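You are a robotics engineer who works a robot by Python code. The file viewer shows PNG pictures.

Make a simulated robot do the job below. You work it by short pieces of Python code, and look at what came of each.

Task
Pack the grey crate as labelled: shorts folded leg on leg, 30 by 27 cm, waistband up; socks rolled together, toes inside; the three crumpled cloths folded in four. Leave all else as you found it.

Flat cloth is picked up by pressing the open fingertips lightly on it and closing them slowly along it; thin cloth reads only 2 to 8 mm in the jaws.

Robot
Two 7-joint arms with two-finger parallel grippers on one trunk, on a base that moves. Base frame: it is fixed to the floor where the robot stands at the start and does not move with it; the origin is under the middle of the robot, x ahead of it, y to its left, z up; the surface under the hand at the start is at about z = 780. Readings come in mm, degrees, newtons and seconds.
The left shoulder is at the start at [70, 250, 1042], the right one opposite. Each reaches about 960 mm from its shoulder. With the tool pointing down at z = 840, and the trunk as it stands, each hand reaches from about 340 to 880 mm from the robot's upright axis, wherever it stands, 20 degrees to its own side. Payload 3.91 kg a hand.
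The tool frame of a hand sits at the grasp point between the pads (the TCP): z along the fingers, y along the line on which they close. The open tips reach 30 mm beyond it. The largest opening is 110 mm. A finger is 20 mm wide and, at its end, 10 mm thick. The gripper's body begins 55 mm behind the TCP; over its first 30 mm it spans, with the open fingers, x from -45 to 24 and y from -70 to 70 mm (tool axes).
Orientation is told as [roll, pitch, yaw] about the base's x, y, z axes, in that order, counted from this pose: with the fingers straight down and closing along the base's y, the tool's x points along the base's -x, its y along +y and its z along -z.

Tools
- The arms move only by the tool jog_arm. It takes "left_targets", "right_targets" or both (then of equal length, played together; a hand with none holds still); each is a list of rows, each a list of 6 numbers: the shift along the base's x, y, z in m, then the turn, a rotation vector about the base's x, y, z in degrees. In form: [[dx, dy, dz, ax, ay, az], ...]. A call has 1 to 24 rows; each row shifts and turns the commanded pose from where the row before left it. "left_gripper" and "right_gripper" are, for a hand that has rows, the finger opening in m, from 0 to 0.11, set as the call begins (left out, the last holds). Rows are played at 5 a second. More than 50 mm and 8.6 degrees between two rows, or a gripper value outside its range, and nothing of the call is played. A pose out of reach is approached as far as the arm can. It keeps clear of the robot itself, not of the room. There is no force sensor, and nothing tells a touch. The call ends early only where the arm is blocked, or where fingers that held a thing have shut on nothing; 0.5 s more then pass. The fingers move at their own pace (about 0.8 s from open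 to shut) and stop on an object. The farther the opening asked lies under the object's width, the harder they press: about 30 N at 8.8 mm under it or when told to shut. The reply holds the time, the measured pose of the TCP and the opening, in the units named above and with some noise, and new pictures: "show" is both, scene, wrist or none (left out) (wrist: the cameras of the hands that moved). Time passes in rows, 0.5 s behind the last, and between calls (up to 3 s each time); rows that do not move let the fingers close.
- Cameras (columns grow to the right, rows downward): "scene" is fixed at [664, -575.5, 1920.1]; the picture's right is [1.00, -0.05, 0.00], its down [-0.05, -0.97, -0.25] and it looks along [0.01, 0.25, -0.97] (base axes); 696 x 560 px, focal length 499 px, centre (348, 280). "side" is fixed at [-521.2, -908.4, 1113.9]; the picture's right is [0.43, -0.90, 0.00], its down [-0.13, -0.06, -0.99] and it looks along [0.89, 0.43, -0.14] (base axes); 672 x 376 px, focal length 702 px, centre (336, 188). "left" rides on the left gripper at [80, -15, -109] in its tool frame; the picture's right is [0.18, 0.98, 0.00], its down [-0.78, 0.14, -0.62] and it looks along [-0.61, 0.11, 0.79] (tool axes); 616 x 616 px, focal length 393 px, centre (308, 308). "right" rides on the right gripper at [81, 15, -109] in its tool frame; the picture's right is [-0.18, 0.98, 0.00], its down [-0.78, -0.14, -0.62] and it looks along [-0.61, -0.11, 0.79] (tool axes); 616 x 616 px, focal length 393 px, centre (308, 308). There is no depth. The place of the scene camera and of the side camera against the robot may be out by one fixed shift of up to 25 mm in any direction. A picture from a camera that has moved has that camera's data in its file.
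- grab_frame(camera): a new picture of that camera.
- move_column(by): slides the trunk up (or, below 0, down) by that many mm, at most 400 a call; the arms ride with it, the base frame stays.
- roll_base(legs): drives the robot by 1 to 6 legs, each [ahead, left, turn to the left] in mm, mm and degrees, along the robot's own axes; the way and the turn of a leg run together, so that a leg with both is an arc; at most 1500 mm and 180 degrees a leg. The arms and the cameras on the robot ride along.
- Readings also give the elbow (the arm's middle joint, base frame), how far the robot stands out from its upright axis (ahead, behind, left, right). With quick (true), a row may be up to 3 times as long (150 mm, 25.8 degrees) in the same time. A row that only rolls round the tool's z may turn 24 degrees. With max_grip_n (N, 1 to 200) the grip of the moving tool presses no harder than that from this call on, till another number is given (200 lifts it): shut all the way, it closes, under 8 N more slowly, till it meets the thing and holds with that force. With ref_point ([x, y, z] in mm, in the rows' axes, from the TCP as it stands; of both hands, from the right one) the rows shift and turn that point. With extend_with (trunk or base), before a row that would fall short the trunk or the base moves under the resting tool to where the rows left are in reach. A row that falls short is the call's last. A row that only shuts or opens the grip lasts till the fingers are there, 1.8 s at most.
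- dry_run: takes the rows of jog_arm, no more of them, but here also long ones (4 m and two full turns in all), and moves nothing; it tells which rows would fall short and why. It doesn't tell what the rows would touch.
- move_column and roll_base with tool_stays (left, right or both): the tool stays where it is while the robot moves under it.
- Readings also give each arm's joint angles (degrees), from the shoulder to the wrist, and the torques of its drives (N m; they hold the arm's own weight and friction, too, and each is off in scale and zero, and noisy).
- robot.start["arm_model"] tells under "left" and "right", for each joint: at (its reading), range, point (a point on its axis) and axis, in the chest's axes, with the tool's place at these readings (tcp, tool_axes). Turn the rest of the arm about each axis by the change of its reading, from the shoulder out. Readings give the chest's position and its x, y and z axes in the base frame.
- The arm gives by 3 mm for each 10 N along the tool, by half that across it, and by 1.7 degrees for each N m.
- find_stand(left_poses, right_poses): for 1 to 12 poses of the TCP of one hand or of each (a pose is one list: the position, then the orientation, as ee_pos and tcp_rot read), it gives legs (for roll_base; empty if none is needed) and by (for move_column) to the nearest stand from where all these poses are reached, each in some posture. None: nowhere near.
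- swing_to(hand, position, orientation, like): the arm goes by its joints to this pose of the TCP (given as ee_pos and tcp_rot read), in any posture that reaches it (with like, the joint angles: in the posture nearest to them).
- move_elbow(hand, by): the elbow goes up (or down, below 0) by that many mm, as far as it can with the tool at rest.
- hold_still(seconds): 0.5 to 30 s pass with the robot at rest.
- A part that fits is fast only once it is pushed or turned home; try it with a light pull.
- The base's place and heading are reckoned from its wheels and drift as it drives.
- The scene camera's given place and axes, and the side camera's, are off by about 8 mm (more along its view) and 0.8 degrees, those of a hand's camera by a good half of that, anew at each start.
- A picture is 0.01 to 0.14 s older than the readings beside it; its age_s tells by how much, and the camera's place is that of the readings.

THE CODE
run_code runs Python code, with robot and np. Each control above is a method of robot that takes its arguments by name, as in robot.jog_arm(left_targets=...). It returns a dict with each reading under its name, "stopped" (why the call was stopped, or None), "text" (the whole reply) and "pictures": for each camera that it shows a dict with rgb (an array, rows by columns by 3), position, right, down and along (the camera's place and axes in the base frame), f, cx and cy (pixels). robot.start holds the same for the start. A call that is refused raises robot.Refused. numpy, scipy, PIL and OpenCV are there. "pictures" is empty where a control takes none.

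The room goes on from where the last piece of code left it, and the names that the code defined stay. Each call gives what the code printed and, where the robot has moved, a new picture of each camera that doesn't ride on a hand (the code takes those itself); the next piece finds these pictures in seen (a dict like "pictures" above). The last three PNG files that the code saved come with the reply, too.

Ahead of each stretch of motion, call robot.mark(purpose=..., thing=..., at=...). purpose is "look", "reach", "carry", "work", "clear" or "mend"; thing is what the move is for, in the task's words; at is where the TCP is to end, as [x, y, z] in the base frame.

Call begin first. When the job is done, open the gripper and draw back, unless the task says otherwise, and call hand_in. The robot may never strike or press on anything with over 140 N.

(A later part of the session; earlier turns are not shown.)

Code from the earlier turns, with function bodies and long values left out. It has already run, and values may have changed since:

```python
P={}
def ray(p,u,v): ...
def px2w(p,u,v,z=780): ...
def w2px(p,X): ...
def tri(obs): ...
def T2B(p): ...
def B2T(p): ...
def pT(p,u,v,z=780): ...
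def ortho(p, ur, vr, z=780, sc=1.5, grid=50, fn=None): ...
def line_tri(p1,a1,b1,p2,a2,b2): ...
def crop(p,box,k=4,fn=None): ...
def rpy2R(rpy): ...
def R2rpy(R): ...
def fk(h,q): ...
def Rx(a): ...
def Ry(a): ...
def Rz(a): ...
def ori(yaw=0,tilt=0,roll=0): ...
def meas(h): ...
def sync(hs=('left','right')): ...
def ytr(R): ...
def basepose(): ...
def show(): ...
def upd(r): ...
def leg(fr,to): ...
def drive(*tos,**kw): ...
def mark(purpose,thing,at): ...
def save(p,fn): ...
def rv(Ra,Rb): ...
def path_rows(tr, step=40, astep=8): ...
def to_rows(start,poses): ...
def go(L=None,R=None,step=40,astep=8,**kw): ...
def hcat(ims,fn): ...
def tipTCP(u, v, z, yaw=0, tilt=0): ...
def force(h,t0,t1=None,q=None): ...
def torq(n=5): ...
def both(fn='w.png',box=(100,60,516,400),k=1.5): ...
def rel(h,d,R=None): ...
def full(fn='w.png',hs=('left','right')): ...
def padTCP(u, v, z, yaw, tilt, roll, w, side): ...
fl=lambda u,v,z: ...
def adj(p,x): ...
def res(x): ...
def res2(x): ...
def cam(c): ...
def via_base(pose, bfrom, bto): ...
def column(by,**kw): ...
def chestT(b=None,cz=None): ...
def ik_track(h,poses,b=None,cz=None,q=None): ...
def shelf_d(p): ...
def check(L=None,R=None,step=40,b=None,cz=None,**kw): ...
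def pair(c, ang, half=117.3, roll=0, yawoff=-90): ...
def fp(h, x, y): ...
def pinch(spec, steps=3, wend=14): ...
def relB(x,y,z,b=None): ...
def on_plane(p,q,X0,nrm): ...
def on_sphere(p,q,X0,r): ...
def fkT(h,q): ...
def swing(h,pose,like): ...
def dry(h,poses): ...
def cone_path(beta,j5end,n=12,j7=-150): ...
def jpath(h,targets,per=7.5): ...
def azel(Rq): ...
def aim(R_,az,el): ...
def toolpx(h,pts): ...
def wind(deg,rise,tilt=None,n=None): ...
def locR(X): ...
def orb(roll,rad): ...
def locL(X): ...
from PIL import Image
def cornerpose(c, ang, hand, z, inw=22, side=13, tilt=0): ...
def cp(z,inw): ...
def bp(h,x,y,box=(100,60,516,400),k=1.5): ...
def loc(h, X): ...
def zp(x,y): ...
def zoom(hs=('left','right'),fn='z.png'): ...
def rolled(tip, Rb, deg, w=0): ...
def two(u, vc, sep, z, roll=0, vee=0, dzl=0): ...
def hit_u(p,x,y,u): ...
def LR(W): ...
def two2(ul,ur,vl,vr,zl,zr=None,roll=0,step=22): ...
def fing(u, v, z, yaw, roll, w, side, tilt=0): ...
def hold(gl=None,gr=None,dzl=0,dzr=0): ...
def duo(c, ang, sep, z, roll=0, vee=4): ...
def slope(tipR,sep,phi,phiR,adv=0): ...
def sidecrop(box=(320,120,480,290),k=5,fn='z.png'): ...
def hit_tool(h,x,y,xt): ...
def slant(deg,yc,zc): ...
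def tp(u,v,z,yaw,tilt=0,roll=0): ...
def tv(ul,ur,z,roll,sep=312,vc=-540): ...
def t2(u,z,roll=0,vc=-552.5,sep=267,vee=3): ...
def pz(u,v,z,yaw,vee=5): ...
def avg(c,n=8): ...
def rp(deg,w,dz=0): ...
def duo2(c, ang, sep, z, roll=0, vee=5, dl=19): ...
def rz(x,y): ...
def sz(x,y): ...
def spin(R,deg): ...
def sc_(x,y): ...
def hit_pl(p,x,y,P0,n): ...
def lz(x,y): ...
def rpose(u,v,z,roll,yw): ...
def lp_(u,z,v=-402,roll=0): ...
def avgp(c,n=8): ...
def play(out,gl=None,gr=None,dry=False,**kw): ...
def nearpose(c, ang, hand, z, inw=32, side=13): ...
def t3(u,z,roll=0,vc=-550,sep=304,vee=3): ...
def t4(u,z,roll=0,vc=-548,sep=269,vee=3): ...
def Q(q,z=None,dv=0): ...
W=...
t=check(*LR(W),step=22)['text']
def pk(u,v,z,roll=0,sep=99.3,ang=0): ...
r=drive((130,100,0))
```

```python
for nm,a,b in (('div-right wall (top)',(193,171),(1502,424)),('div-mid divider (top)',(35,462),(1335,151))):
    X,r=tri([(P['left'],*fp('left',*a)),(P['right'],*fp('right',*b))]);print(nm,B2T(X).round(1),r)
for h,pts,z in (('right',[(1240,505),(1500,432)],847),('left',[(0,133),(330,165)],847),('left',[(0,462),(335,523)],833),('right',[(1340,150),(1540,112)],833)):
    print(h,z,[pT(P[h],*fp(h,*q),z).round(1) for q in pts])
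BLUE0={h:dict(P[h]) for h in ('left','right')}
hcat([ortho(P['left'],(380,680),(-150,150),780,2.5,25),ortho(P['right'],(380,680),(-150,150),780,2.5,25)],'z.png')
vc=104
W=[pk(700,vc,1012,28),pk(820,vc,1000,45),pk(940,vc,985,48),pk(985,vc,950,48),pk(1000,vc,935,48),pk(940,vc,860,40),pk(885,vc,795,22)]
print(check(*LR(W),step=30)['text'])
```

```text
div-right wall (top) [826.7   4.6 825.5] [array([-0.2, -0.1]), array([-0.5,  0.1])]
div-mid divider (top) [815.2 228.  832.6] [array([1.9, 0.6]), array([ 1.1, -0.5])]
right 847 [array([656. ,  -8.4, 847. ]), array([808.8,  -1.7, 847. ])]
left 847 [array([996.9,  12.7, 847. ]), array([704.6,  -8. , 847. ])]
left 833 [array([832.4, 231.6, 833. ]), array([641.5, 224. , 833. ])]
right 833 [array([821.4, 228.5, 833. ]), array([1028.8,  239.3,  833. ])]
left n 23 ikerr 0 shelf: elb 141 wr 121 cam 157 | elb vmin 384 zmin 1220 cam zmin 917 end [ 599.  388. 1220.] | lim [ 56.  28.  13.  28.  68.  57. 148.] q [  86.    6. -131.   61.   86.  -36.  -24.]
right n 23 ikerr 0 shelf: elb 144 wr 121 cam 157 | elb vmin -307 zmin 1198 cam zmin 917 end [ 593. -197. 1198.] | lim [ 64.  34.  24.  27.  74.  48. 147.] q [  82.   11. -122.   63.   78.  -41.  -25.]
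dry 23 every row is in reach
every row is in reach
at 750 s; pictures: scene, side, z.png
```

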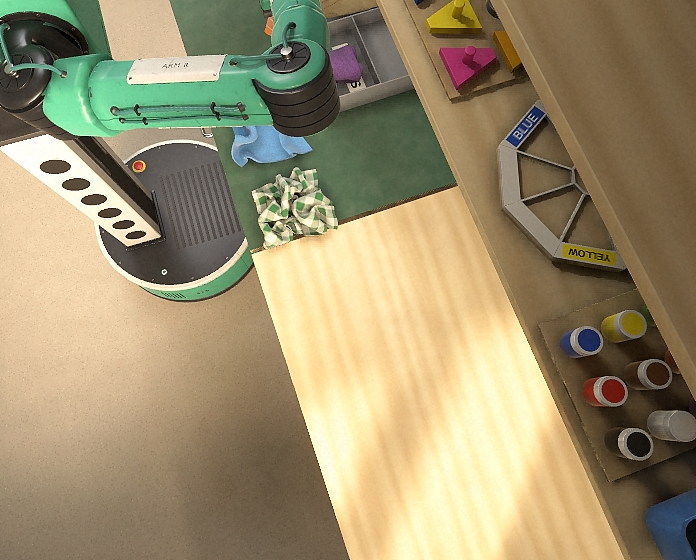

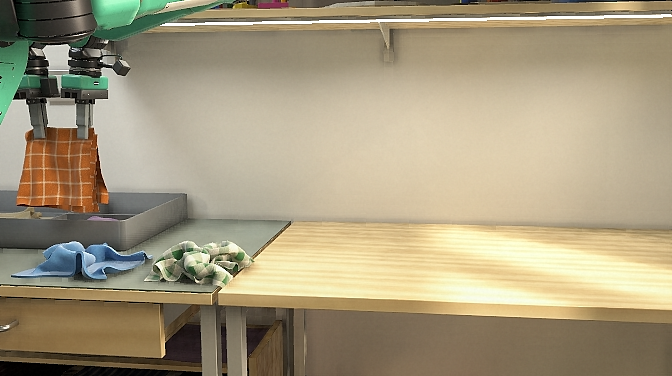

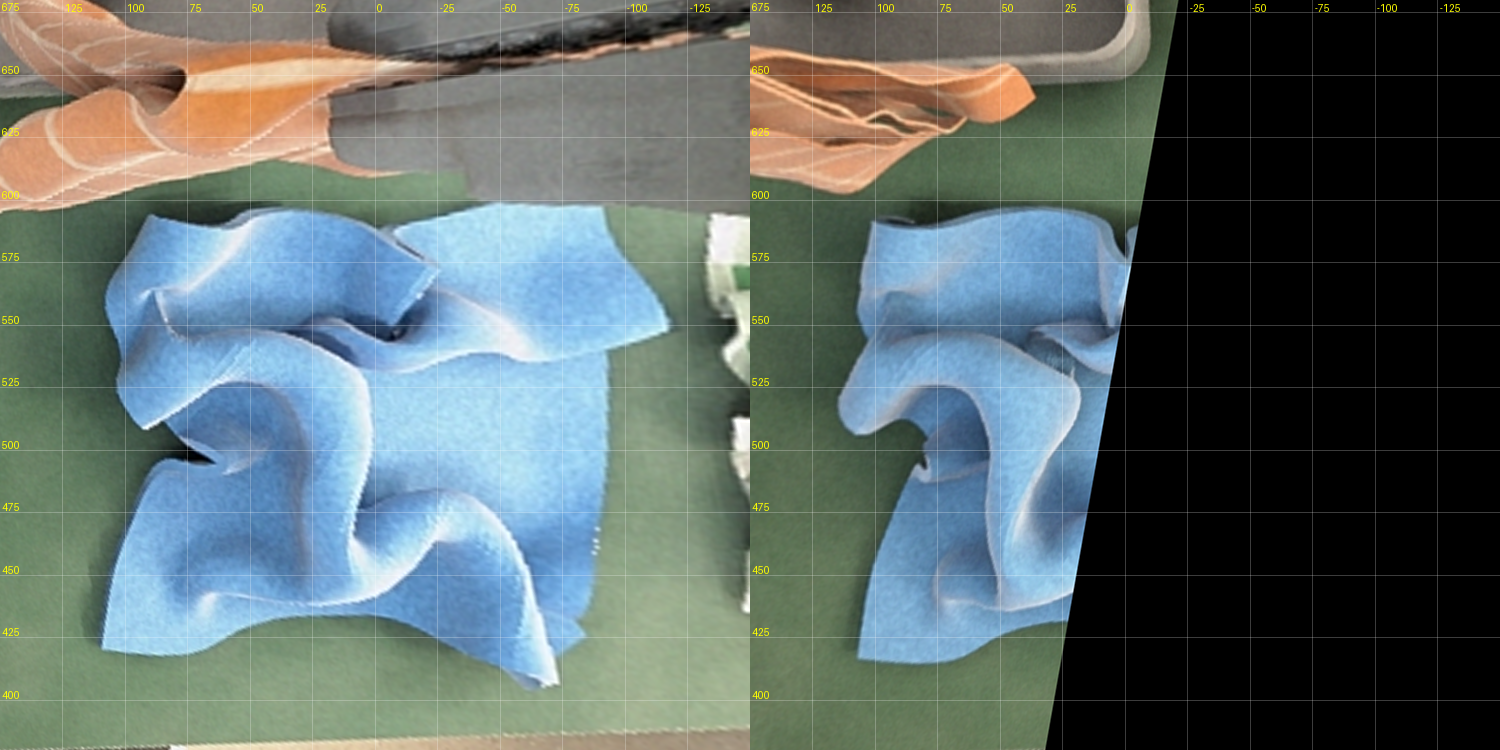

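```python
mark('carry','orange cloth',(940,114,1005))
W=[pk(700,110,1015,28,ang=1),pk(820,110,1003,43,ang=2),pk(950,114,990,45,ang=3)]
t=check(*LR(W),step=30)['text']
if t.startswith('every'):
    go(*LR(W),step=30)
    show()
    hcat([Image.fromarray(cam(h)['rgb']).crop((0,0,616,430)).rotate(180).resize((770,538),Image.LANCZOS) for h in ('left','right')],'w.png')
    sidecrop((0,110,210,270),6,'z.png')
```

```text
left n 13 ikerr 0 shelf: elb 151 wr 109 cam 157 | elb vmin 421 zmin 1335 cam zmin 1083 end [ 591.  421. 1335.] | lim [ 55.  34.  17.  27.  68.  57. 152.] q [ 102.   11. -130.   76.   57.  -40.    5.]
right n 13 ikerr 0 shelf: elb 151 wr 108 cam 156 | elb vmin -306 zmin 1296 cam zmin 1083 end [ 591. -230. 1296.] | lim [ 64.  39.  28.  27.  74.  48. 164.] q [  96.   16. -119.   76.   54.  -42.   -8.]
dry 13 every row is in reach
t 753.4 base [132.  111.5   0.1] chest z 1261.4 stopped None
left [ 926.2  164.6 1011. ] [-90.6   3.5  44.9] w 2.4 err [ 0.  -0.5 -0.1] elb [ 590.  435. 1325.] q [101, 14, -126, 78, 55, -44, 3]
right [ 932.6   61.  1011. ] [ 96.6   3.4 -45. ] w 2.9 err [ 0.9  0.3 -0.1] elb [ 591. -234. 1297.] q [97, 16, -119, 77, 54, -43, -8]
at 754 s; pictures: scene, side, w.png, z.png
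```

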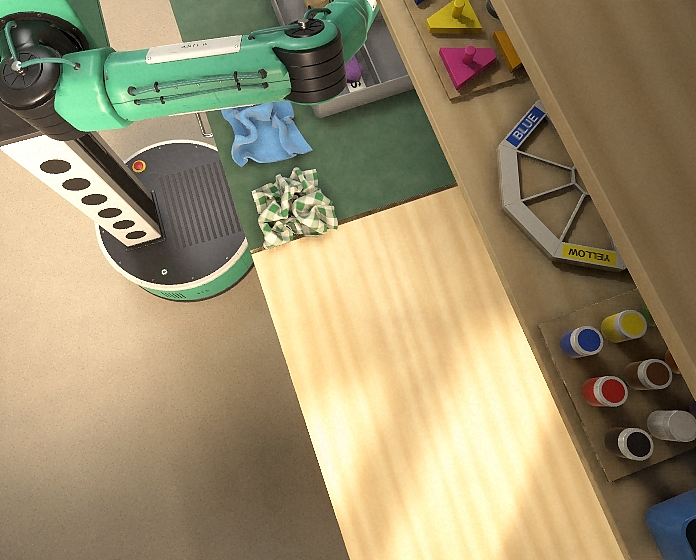

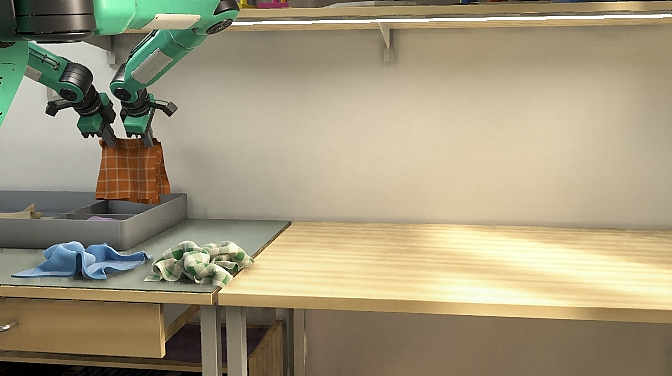

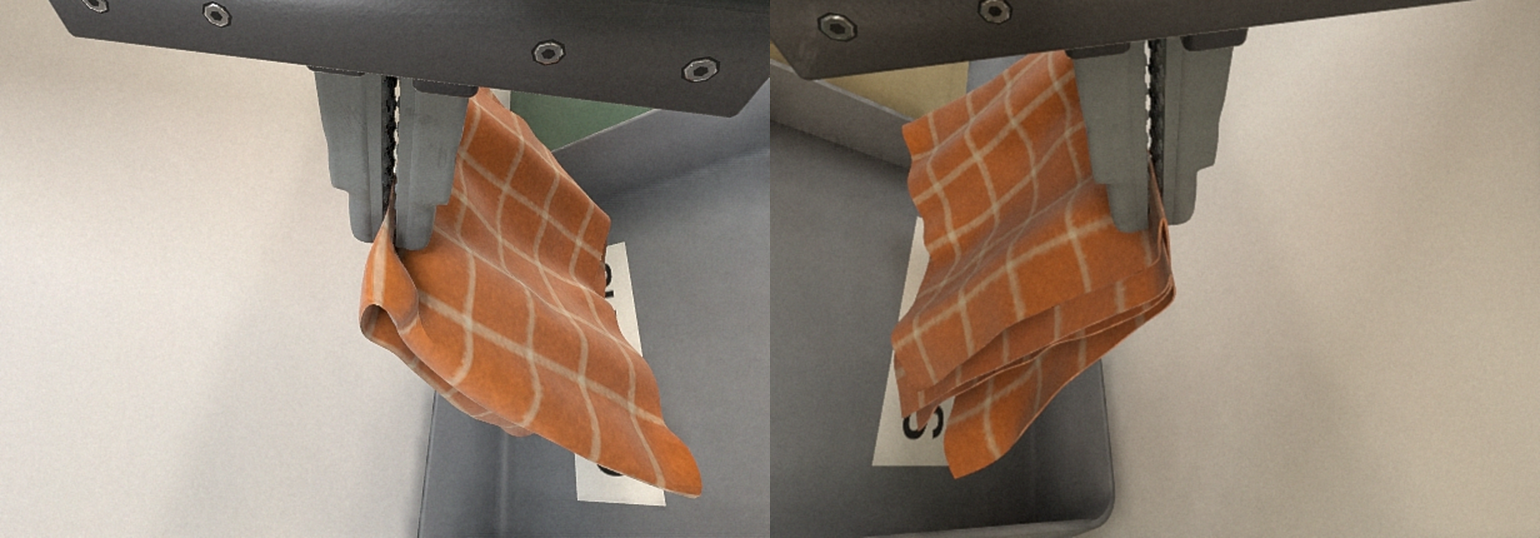

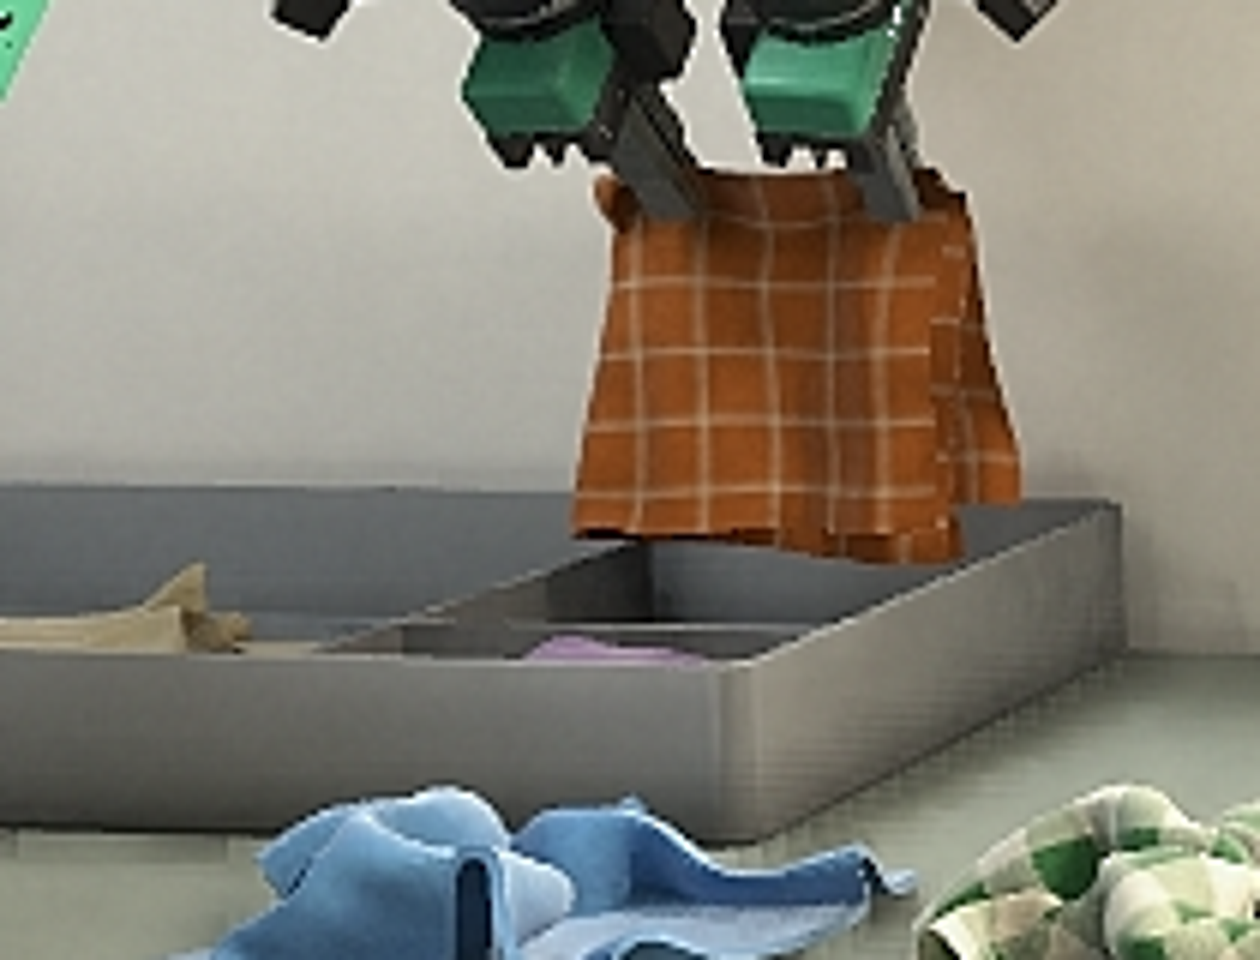

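```python
for nm,a,b in (('near fold corner',(700,495),(903,125)),('near hem corner',(610,218),(893,345)),('label corner',(625,242),(873,465))):
    X,r=tri([(P['left'],*fp('left',*a)),(P['right'],*fp('right',*b))]);print(nm,B2T(X).round(1),r)
print('far fold corner',pT(P['left'],*fp('left',525,433),852).round(1),'far hem corner',pT(P['right'],*fp('right',955,478),850).round(1),'inner',pT(P['right'],*fp('right',903,415),835).round(1))
for h,pts,z in (('right',[(1108,480),(1100,380),(1085,520),(950,532)],847),('left',[(432,400),(420,530),(560,152),(660,113)],847),('left',[(502,450),(505,530),(620,193),(765,152)],783),('right',[(1035,460),(775,120),(900,170)],783)):
    print(h,z,[pT(P[h],*fp(h,*q),z).round(1) for q in pts])
```

```text
near fold corner [910.8 203.7 846. ] [array([-13.5,  -0.9]), array([-7.5, -1.4])]
near hem corner [935.9  72.9 842.1] [array([-6.3,  0.7]), array([-8. ,  0.1])]
label corner [959.2  43.5 774.9] [array([-1.2,  0.1]), array([-1.8,  0.1])]
far fold corner [985.1 186.2 852. ] far hem corner [965.5  19.7 850. ] inner [945.1  46.2 835. ]
right 847 [array([1049.9,   23.1,  847. ]), array([1048.3,   73.1,  847. ]), array([1034.2,    6.3,  847. ]), array([967.7,   2.4, 847. ])]
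left 847 [array([1050.1,  168.3,  847. ]), array([1045.8,  228.9,  847. ]), array([967.3,  12.5, 847. ]), array([902.8,  11.1, 847. ])]
left 783 [array([1045.4,  176. ,  783. ]), array([1040.6,  215.8,  783. ]), array([956.5,   7.4, 783. ]), array([867.9,   8.4, 783. ])]
right 783 [array([1048.1,   49. ,  783. ]), array([848.5, 225.1, 783. ]), array([927. , 224.9, 783. ])]
at 754 s; pictures: none, as the robot has not moved
```

```python
def pc(u,z,roll): return pk(u,114+(u-950)*0.045,z,roll,ang=2.5)
W=[pc(985,960,48),pc(1015,948,52),pc(1036,944,54),pc(1036,936,54),pc(1012,926,52),pc(985,914,48)]
t=check(*LR(W),step=16)['text']
if t.startswith('every'):
    mark('carry','orange cloth',(870,110,822))
    go(*LR(W[:3]),step=18)
    full('s.png')
    go(*LR(W[3:]),step=14)
    show()
    full('w.png')
    sidecrop((0,110,210,270),6,'z.png')
```

```text
left n 12 ikerr 0 shelf: elb 141 wr 130 cam 191 | elb vmin 382 zmin 1241 cam zmin 1002 end [ 600.  405. 1254.] | lim [ 72.  28.  20.  51. 110.  73. 166.] q [  90.    8. -127.   64.   47.  -37.    5.]
right n 12 ikerr 0 shelf: elb 144 wr 130 cam 191 | elb vmin -223 zmin 1221 cam zmin 1002 end [ 598. -197. 1232.] | lim [ 75.  30.  27.  49. 111.  75. 164.] q [  87.   11. -120.   63.   46.  -35.   -5.]
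dry 12 every row is in reach
t 758.9 base [132.  111.5   0.1] chest z 1262.9 stopped None
left [959.8 166.  935. ] [-91.3   3.3  48.2] w 2.4 err [-0.7 -0.8  1. ] elb [ 598.  417. 1247.] q [89, 11, -123, 66, 44, -40, 3]
right [964.6  63.2 934.5] [ 96.4   3.3 -48.1] w 2.9 err [-0.5  0.8  0.5] elb [ 597. -204. 1232.] q [87, 11, -119, 64, 44, -37, -4]
at 759 s; pictures: scene, side, s.png, w.png, z.png
```

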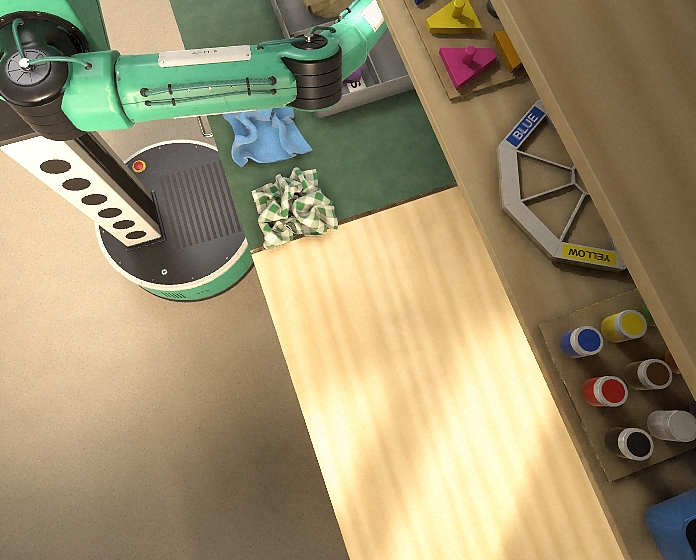

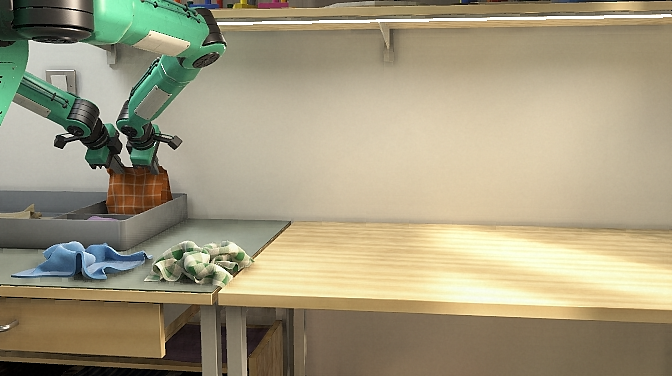

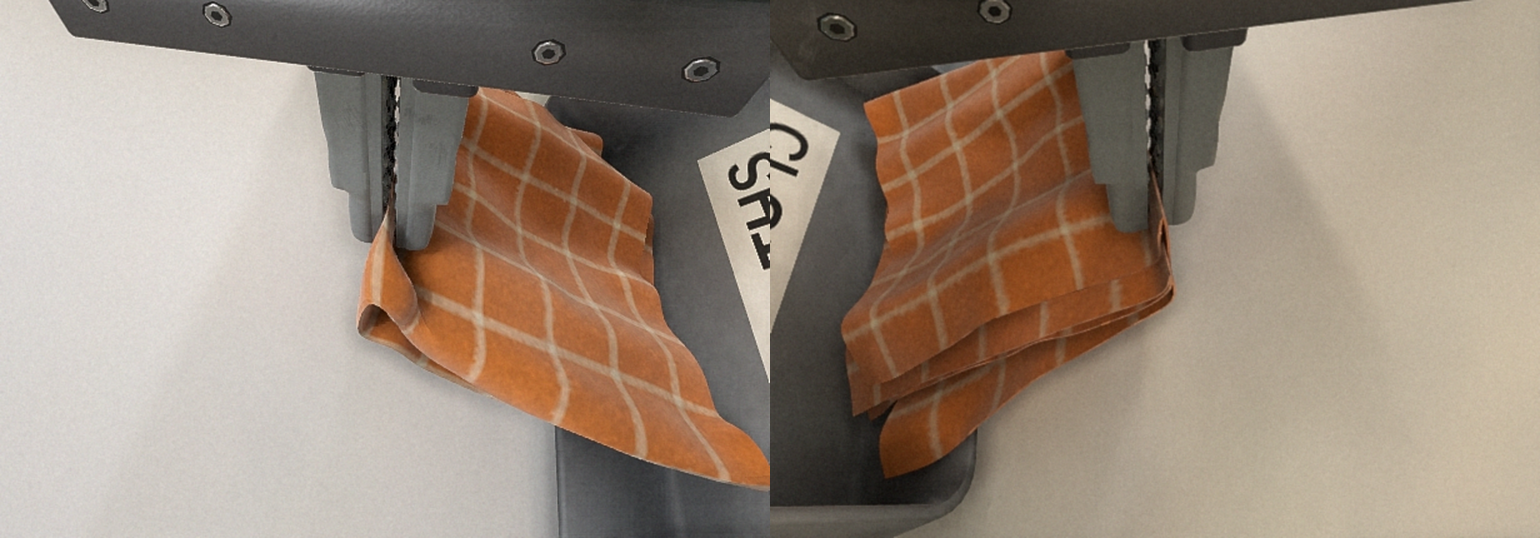

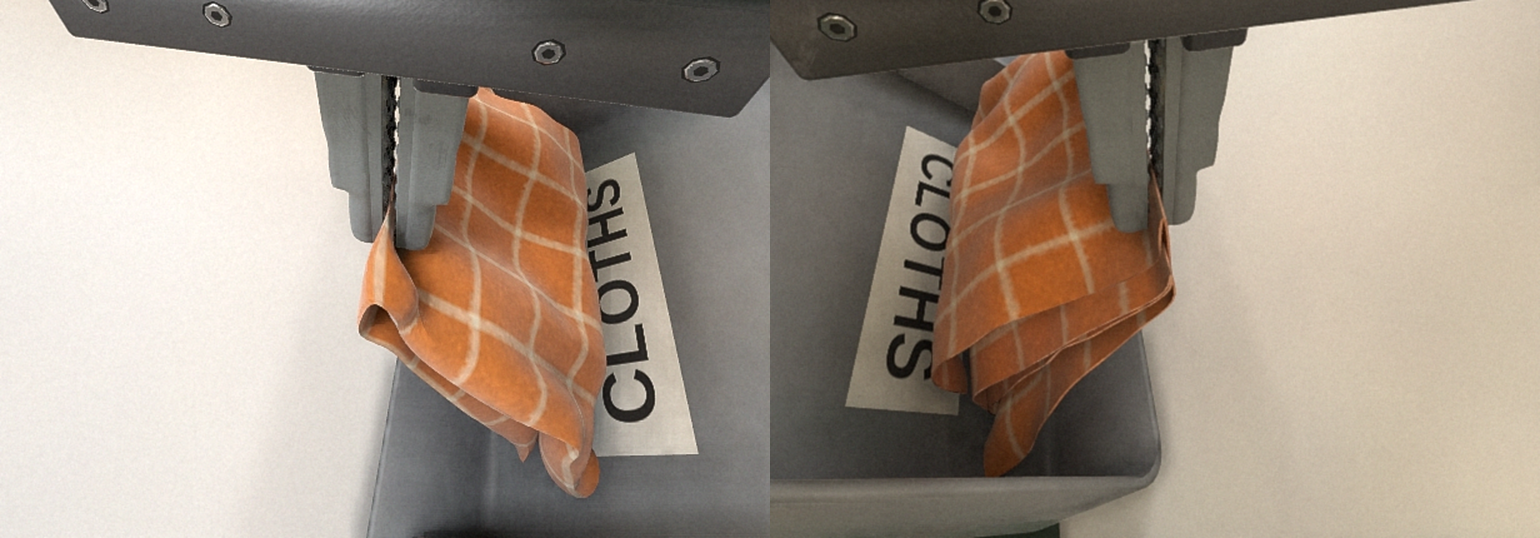

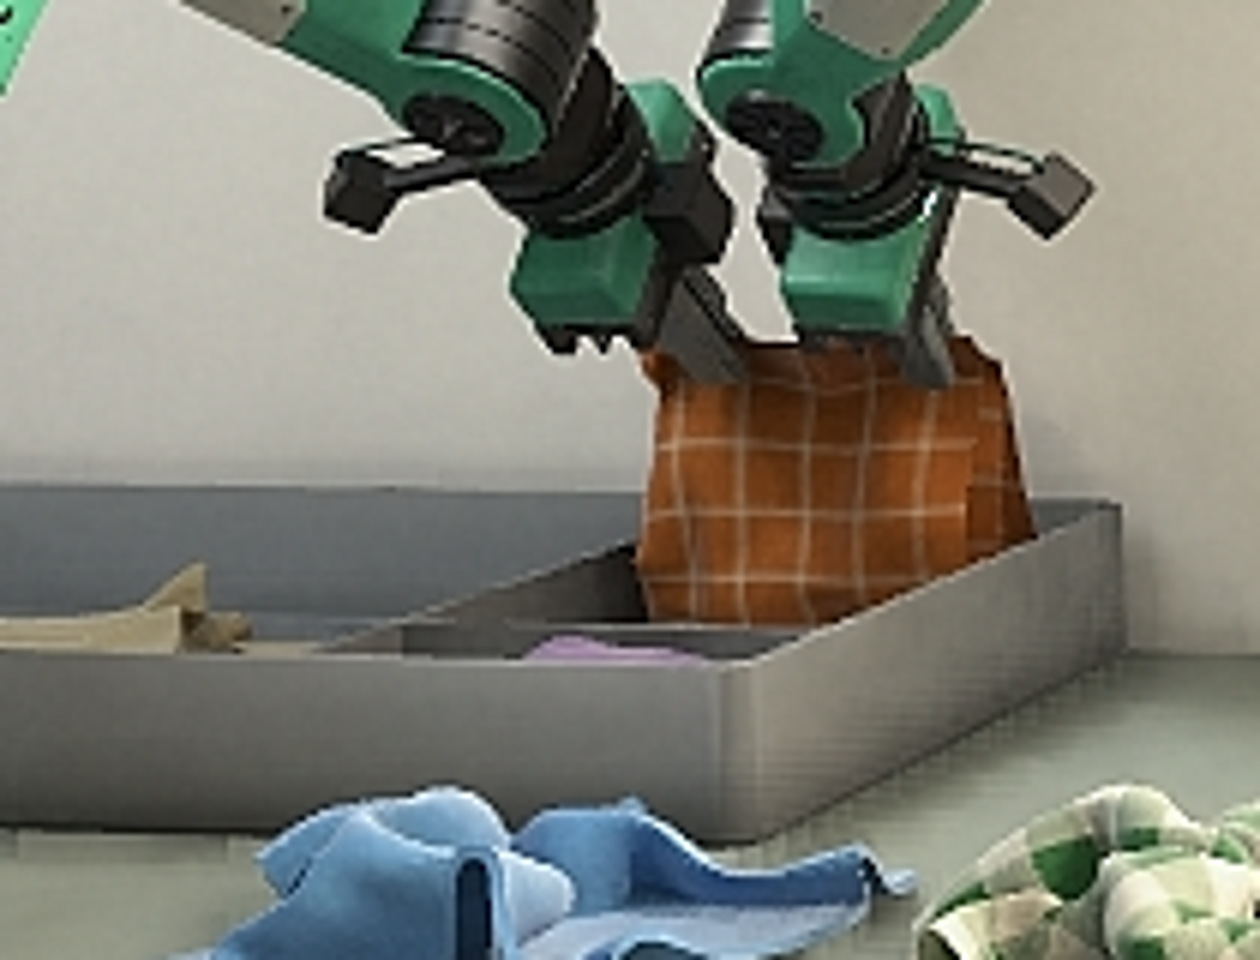

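```python
def brt(h,box,k,g=0.7,n=3):
    A=avg(h,n);B=(255*(A/255)**g).astype(np.uint8);I=Image.fromarray(B).crop(box).rotate(180);return I.resize((int(I.width*k),int(I.height*k)),Image.BICUBIC)
hcat([brt('left',(100,10,260,170),5),brt('right',(370,30,530,190),5)],'z.png')
for h,q in (('left',(585,496)),('left',(525,461)),('right',(950,392)),('right',(985,410)),('right',(995,475))):
    print(h,q,[pT(P[h],*fp(h,*q),z).round() for z in (782,790)])
```

```text
left (585, 496) [array([997., 211., 782.]), array([993., 213., 790.])]
left (525, 461) [array([1026.,  200.,  782.]), array([1020.,  202.,  790.])]
right (950, 392) [array([995.,  52., 782.]), array([991.,  49., 790.])]
right (985, 410) [array([1013.,   47.,  782.]), array([1008.,   44.,  790.])]
right (995, 475) [array([1020.,   22.,  782.]), array([1015.,   20.,  790.])]
at 759 s; pictures: z.png
```

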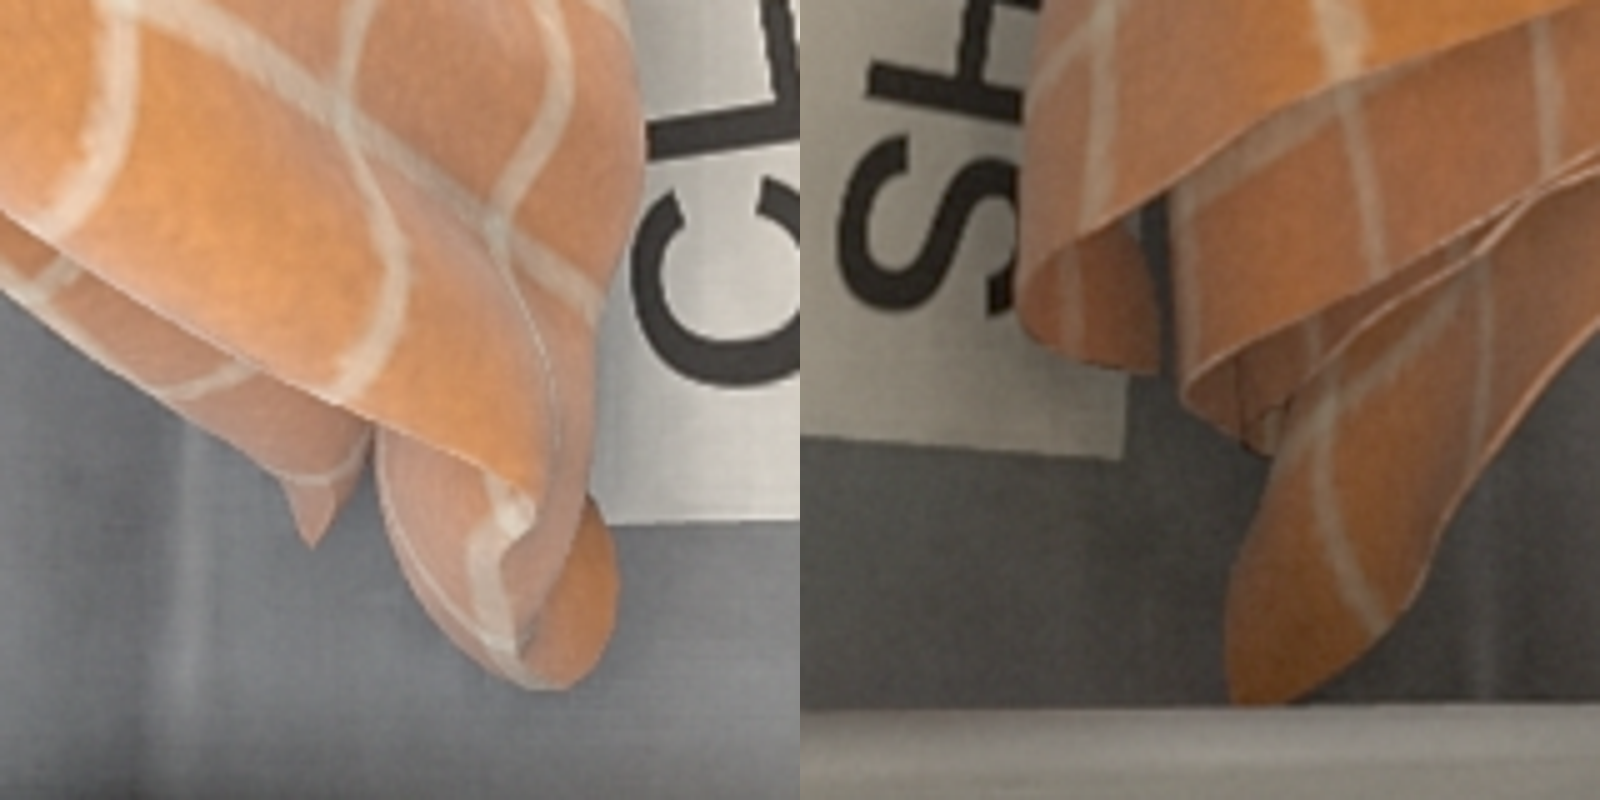

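```python
W=[pc(950,888,40),pc(915,852,31),pc(888,822,22),pc(872,803,16)]
t=check(*LR(W),step=16)['text']
if t.startswith('every'):
    go(*LR(W[:2]),step=16)
    full('s.png')
    go(*LR(W[2:]),step=14)
    show()
    full('w.png')
    sidecrop((0,110,210,270),6,'z.png')
```

```text
left n 11 ikerr 0 shelf: elb 145 wr 203 cam 264 | elb vmin 414 zmin 1200 cam zmin 929 end [ 594.  414. 1200.] | lim [ 82.  33.  24.  60.  79.  69. 143.] q [  82.   10. -119.   62.   85.  -46.  -29.]
right n 11 ikerr 0 shelf: elb 148 wr 203 cam 264 | elb vmin -206 zmin 1193 cam zmin 929 end [ 592. -197. 1193.] | lim [ 83.  34.  27.  59.  79.  68. 136.] q [  81.   11. -117.   61.   85.  -47.  -36.]
dry 11 every row is in reach
t 762.7 base [132.  111.5   0.1] chest z 1262.8 stopped None
left [860.4 161.3 832.9] [-88.7   4.9  15.8] w 2.4 err [-1.1 -1.1  1.2] elb [ 594.  417. 1208.] q [83, 11, -120, 64, 84, -46, -27]
right [866.3  58.1 832.3] [ 93.8   4.8 -16. ] w 2.7 err [0.3 0.2 0.6] elb [ 593. -201. 1198.] q [82, 11, -118, 62, 85, -47, -34]
at 763 s; pictures: scene, side, s.png, w.png, z.png
```

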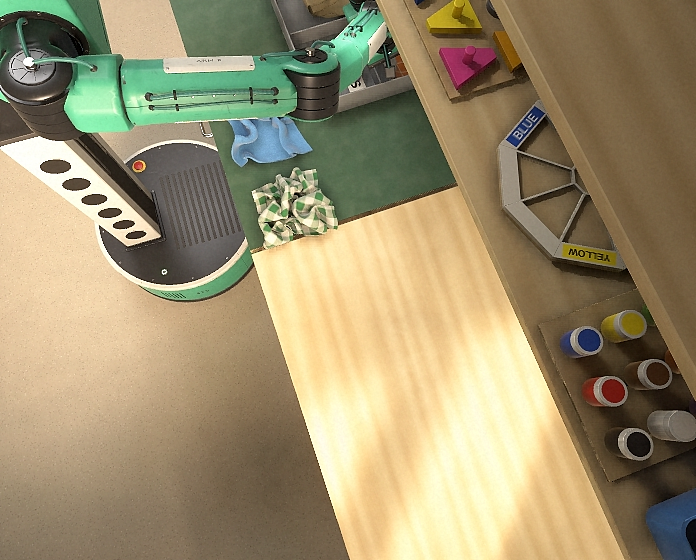

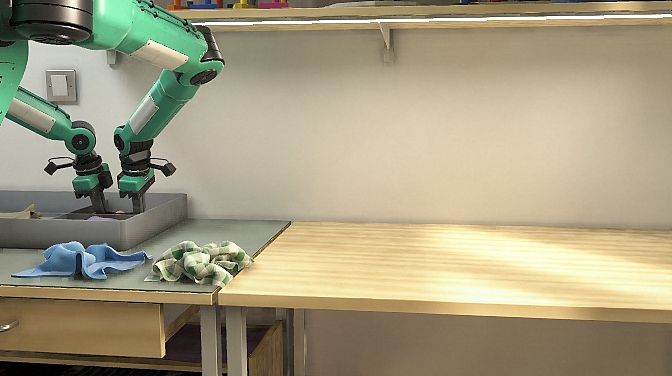

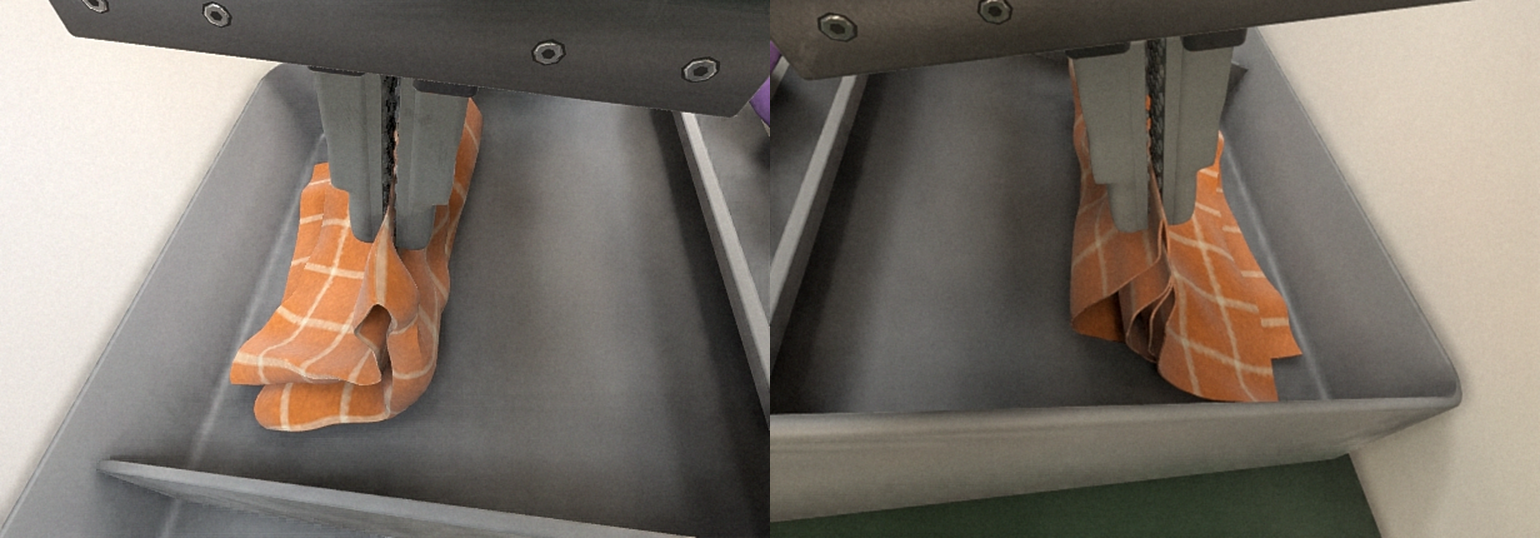

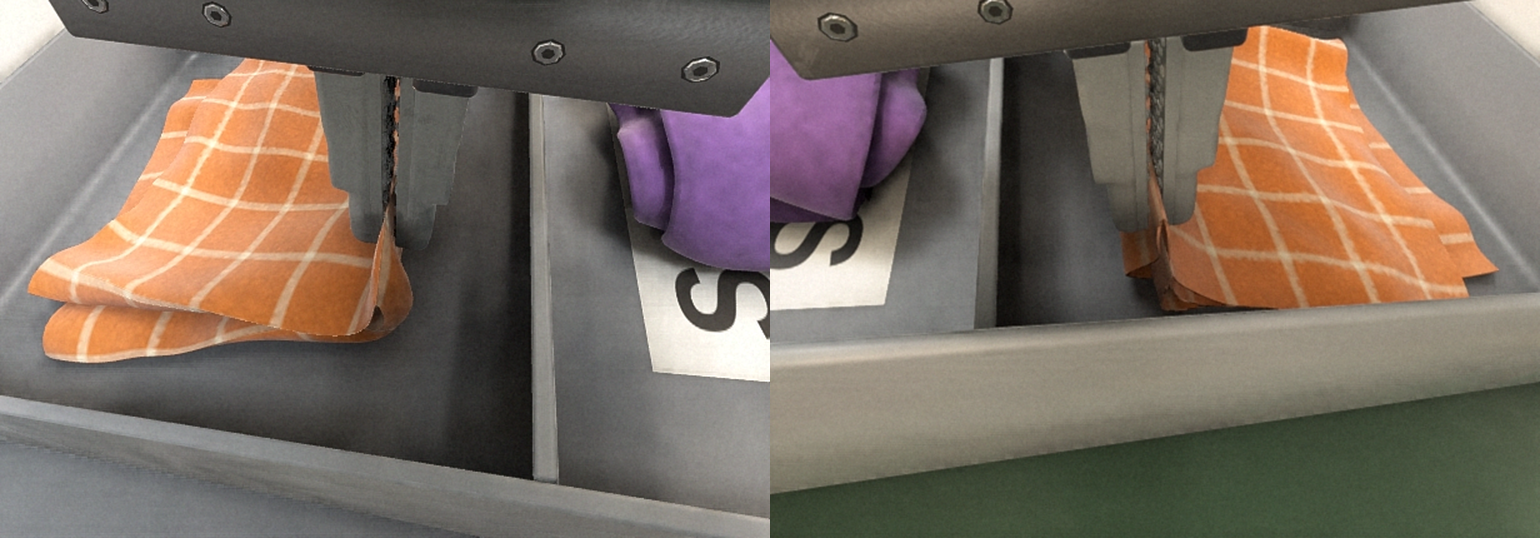

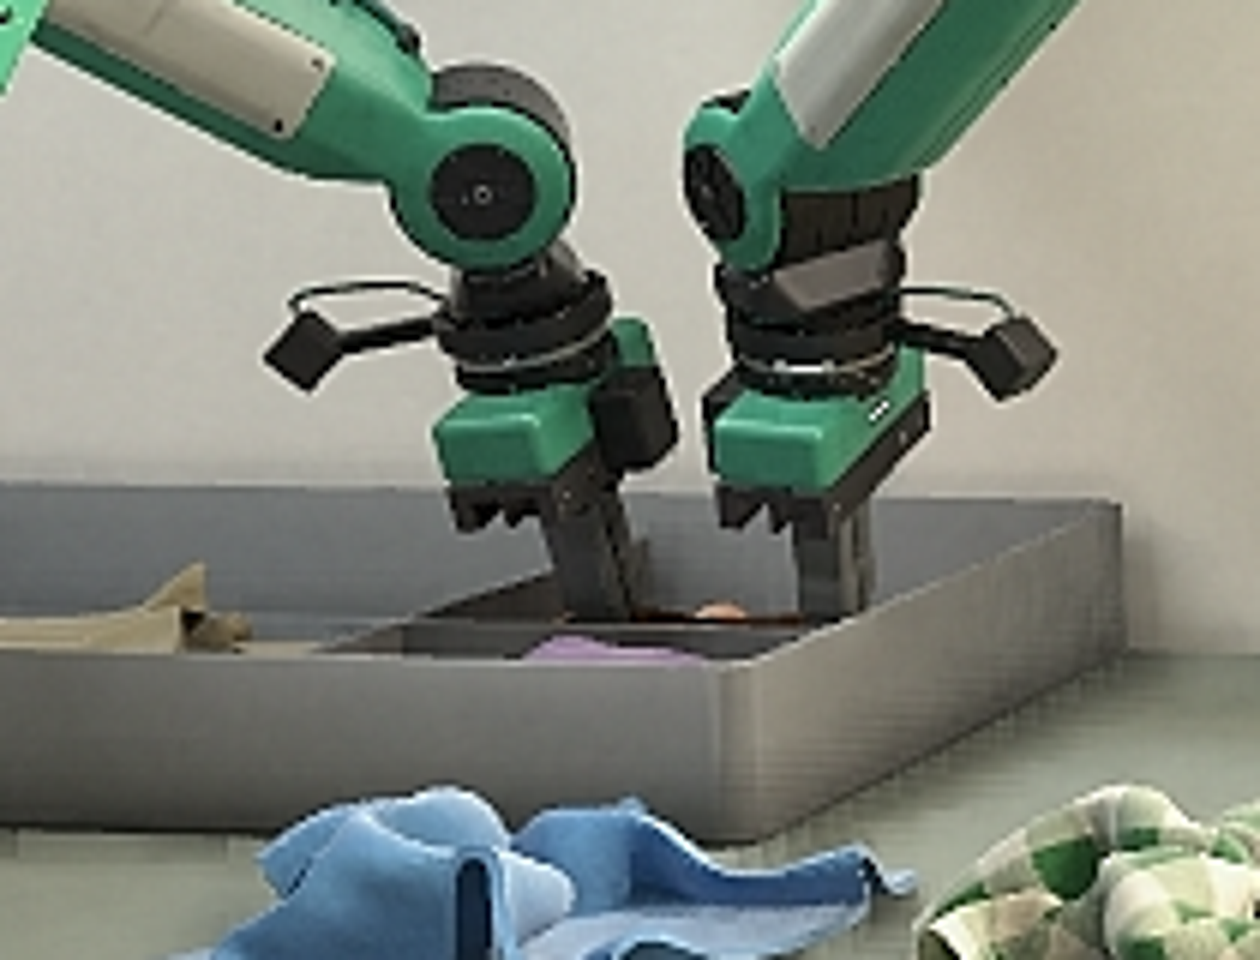

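```python
show()
```

```text
t 762.7 base [132.  111.5   0.1] chest z 1262.8 stopped None
left [860.4 161.3 832.9] [-88.7   4.9  15.8] w 2.4 err [-1.1 -1.1  1.2] elb [ 594.  417. 1208.] q [83, 11, -120, 64, 84, -46, -27]
right [866.3  58.1 832.3] [ 93.8   4.8 -16. ] w 2.7 err [0.3 0.2 0.6] elb [ 593. -201. 1198.] q [82, 11, -118, 62, 85, -47, -34]
at 763 s; pictures: none, as the robot has not moved
```

```python
full('w.png')
p=cam('scene');
ortho(pT(p) if False else p,(350,1100),(-400,450),785,1.2,50,'o.png')
sidecrop((200,100,480,290),3,'z.png')
```

```text
at 763 s; pictures: w.png, o.png, z.png
```

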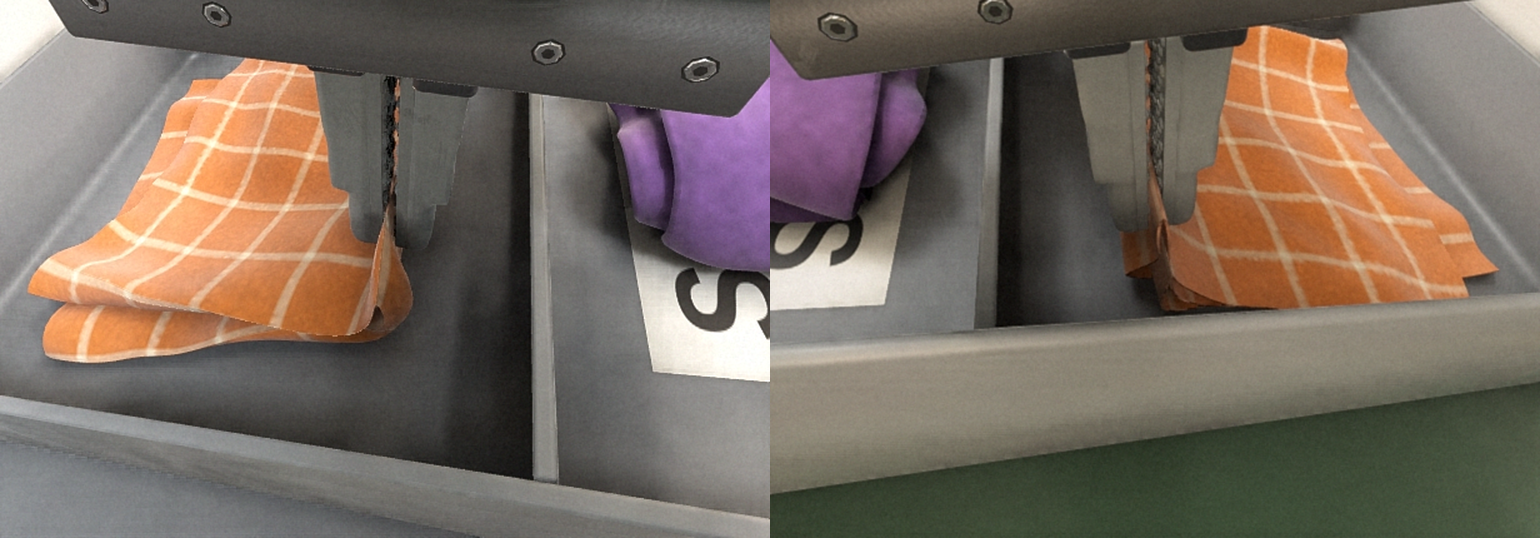

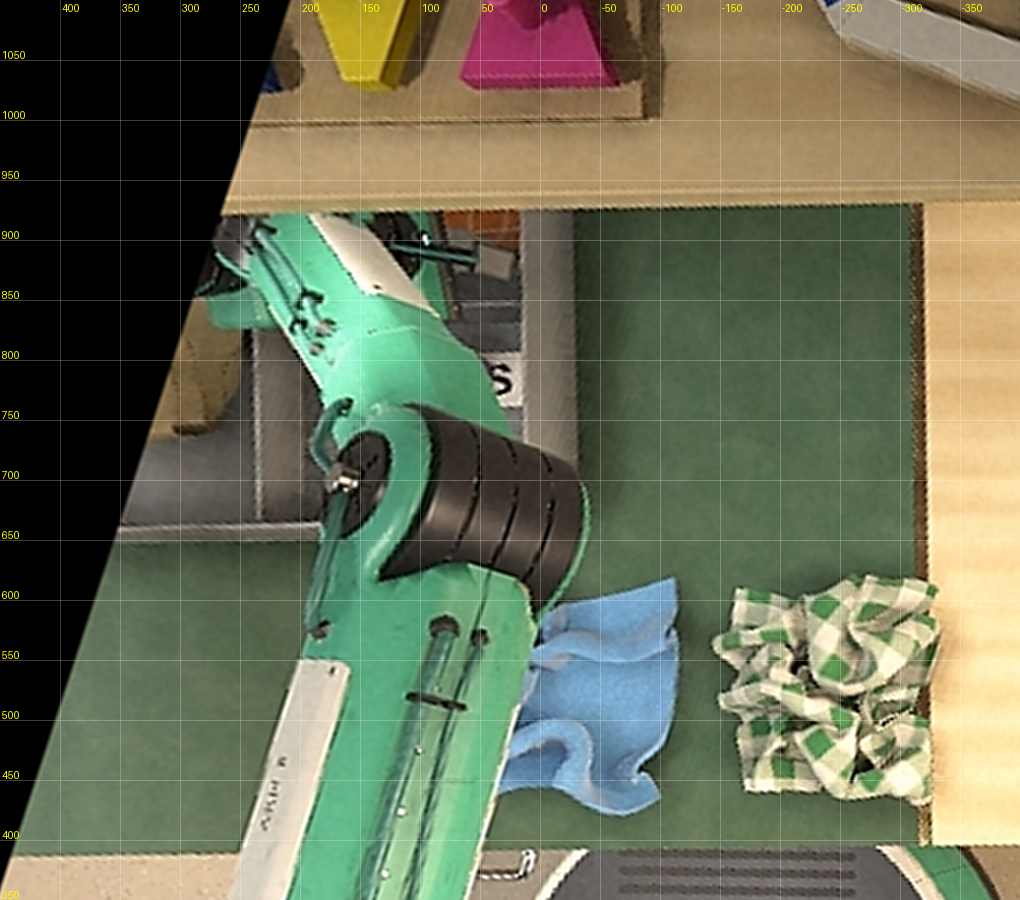

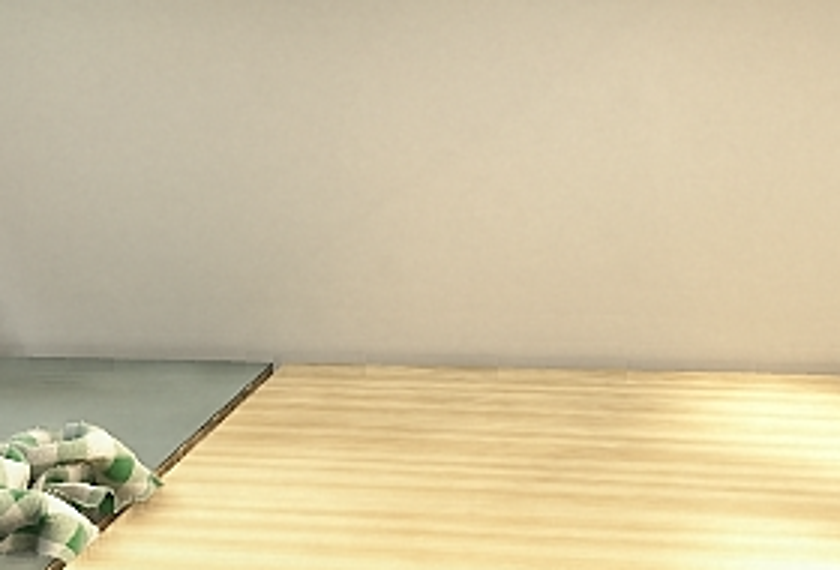

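```python
W=[pc(864,799,13)]
W2=[pc(860,803,12),pc(853,815,10),pc(847,830,9),pc(843,850,9),pc(840,885,10)]
print(check(*LR(W+W2))['text'][:200])
mark('carry','orange cloth',[864,110,829])
go(*LR(W),step=8)
full('w.png')
```

```text
left n 6 ikerr 0 shelf: elb 148 wr 161 cam 247 | elb vmin 413 zmin 1197 cam zmin 927 end [ 594.  443. 1256.] | lim [ 80.  33.  28.  59.  72.  60. 139.] q [  90.   14. -117.   72.   92.  -55.  -29.]
right n 6 ikerr 0 shelf: elb 150 wr 161 cam 247 | elb vmin -227 zmin 1190 cam zmin 927 end [ 593. -227. 1249.] | lim [ 81.  34.  30.  58.  72.  59. 132.] q [  89.   15. -115.   71.   92.  -56.  -35.]
dry 6 every row is in reach
every row is in reach
at 764 s; pictures: scene, side, w.png
```

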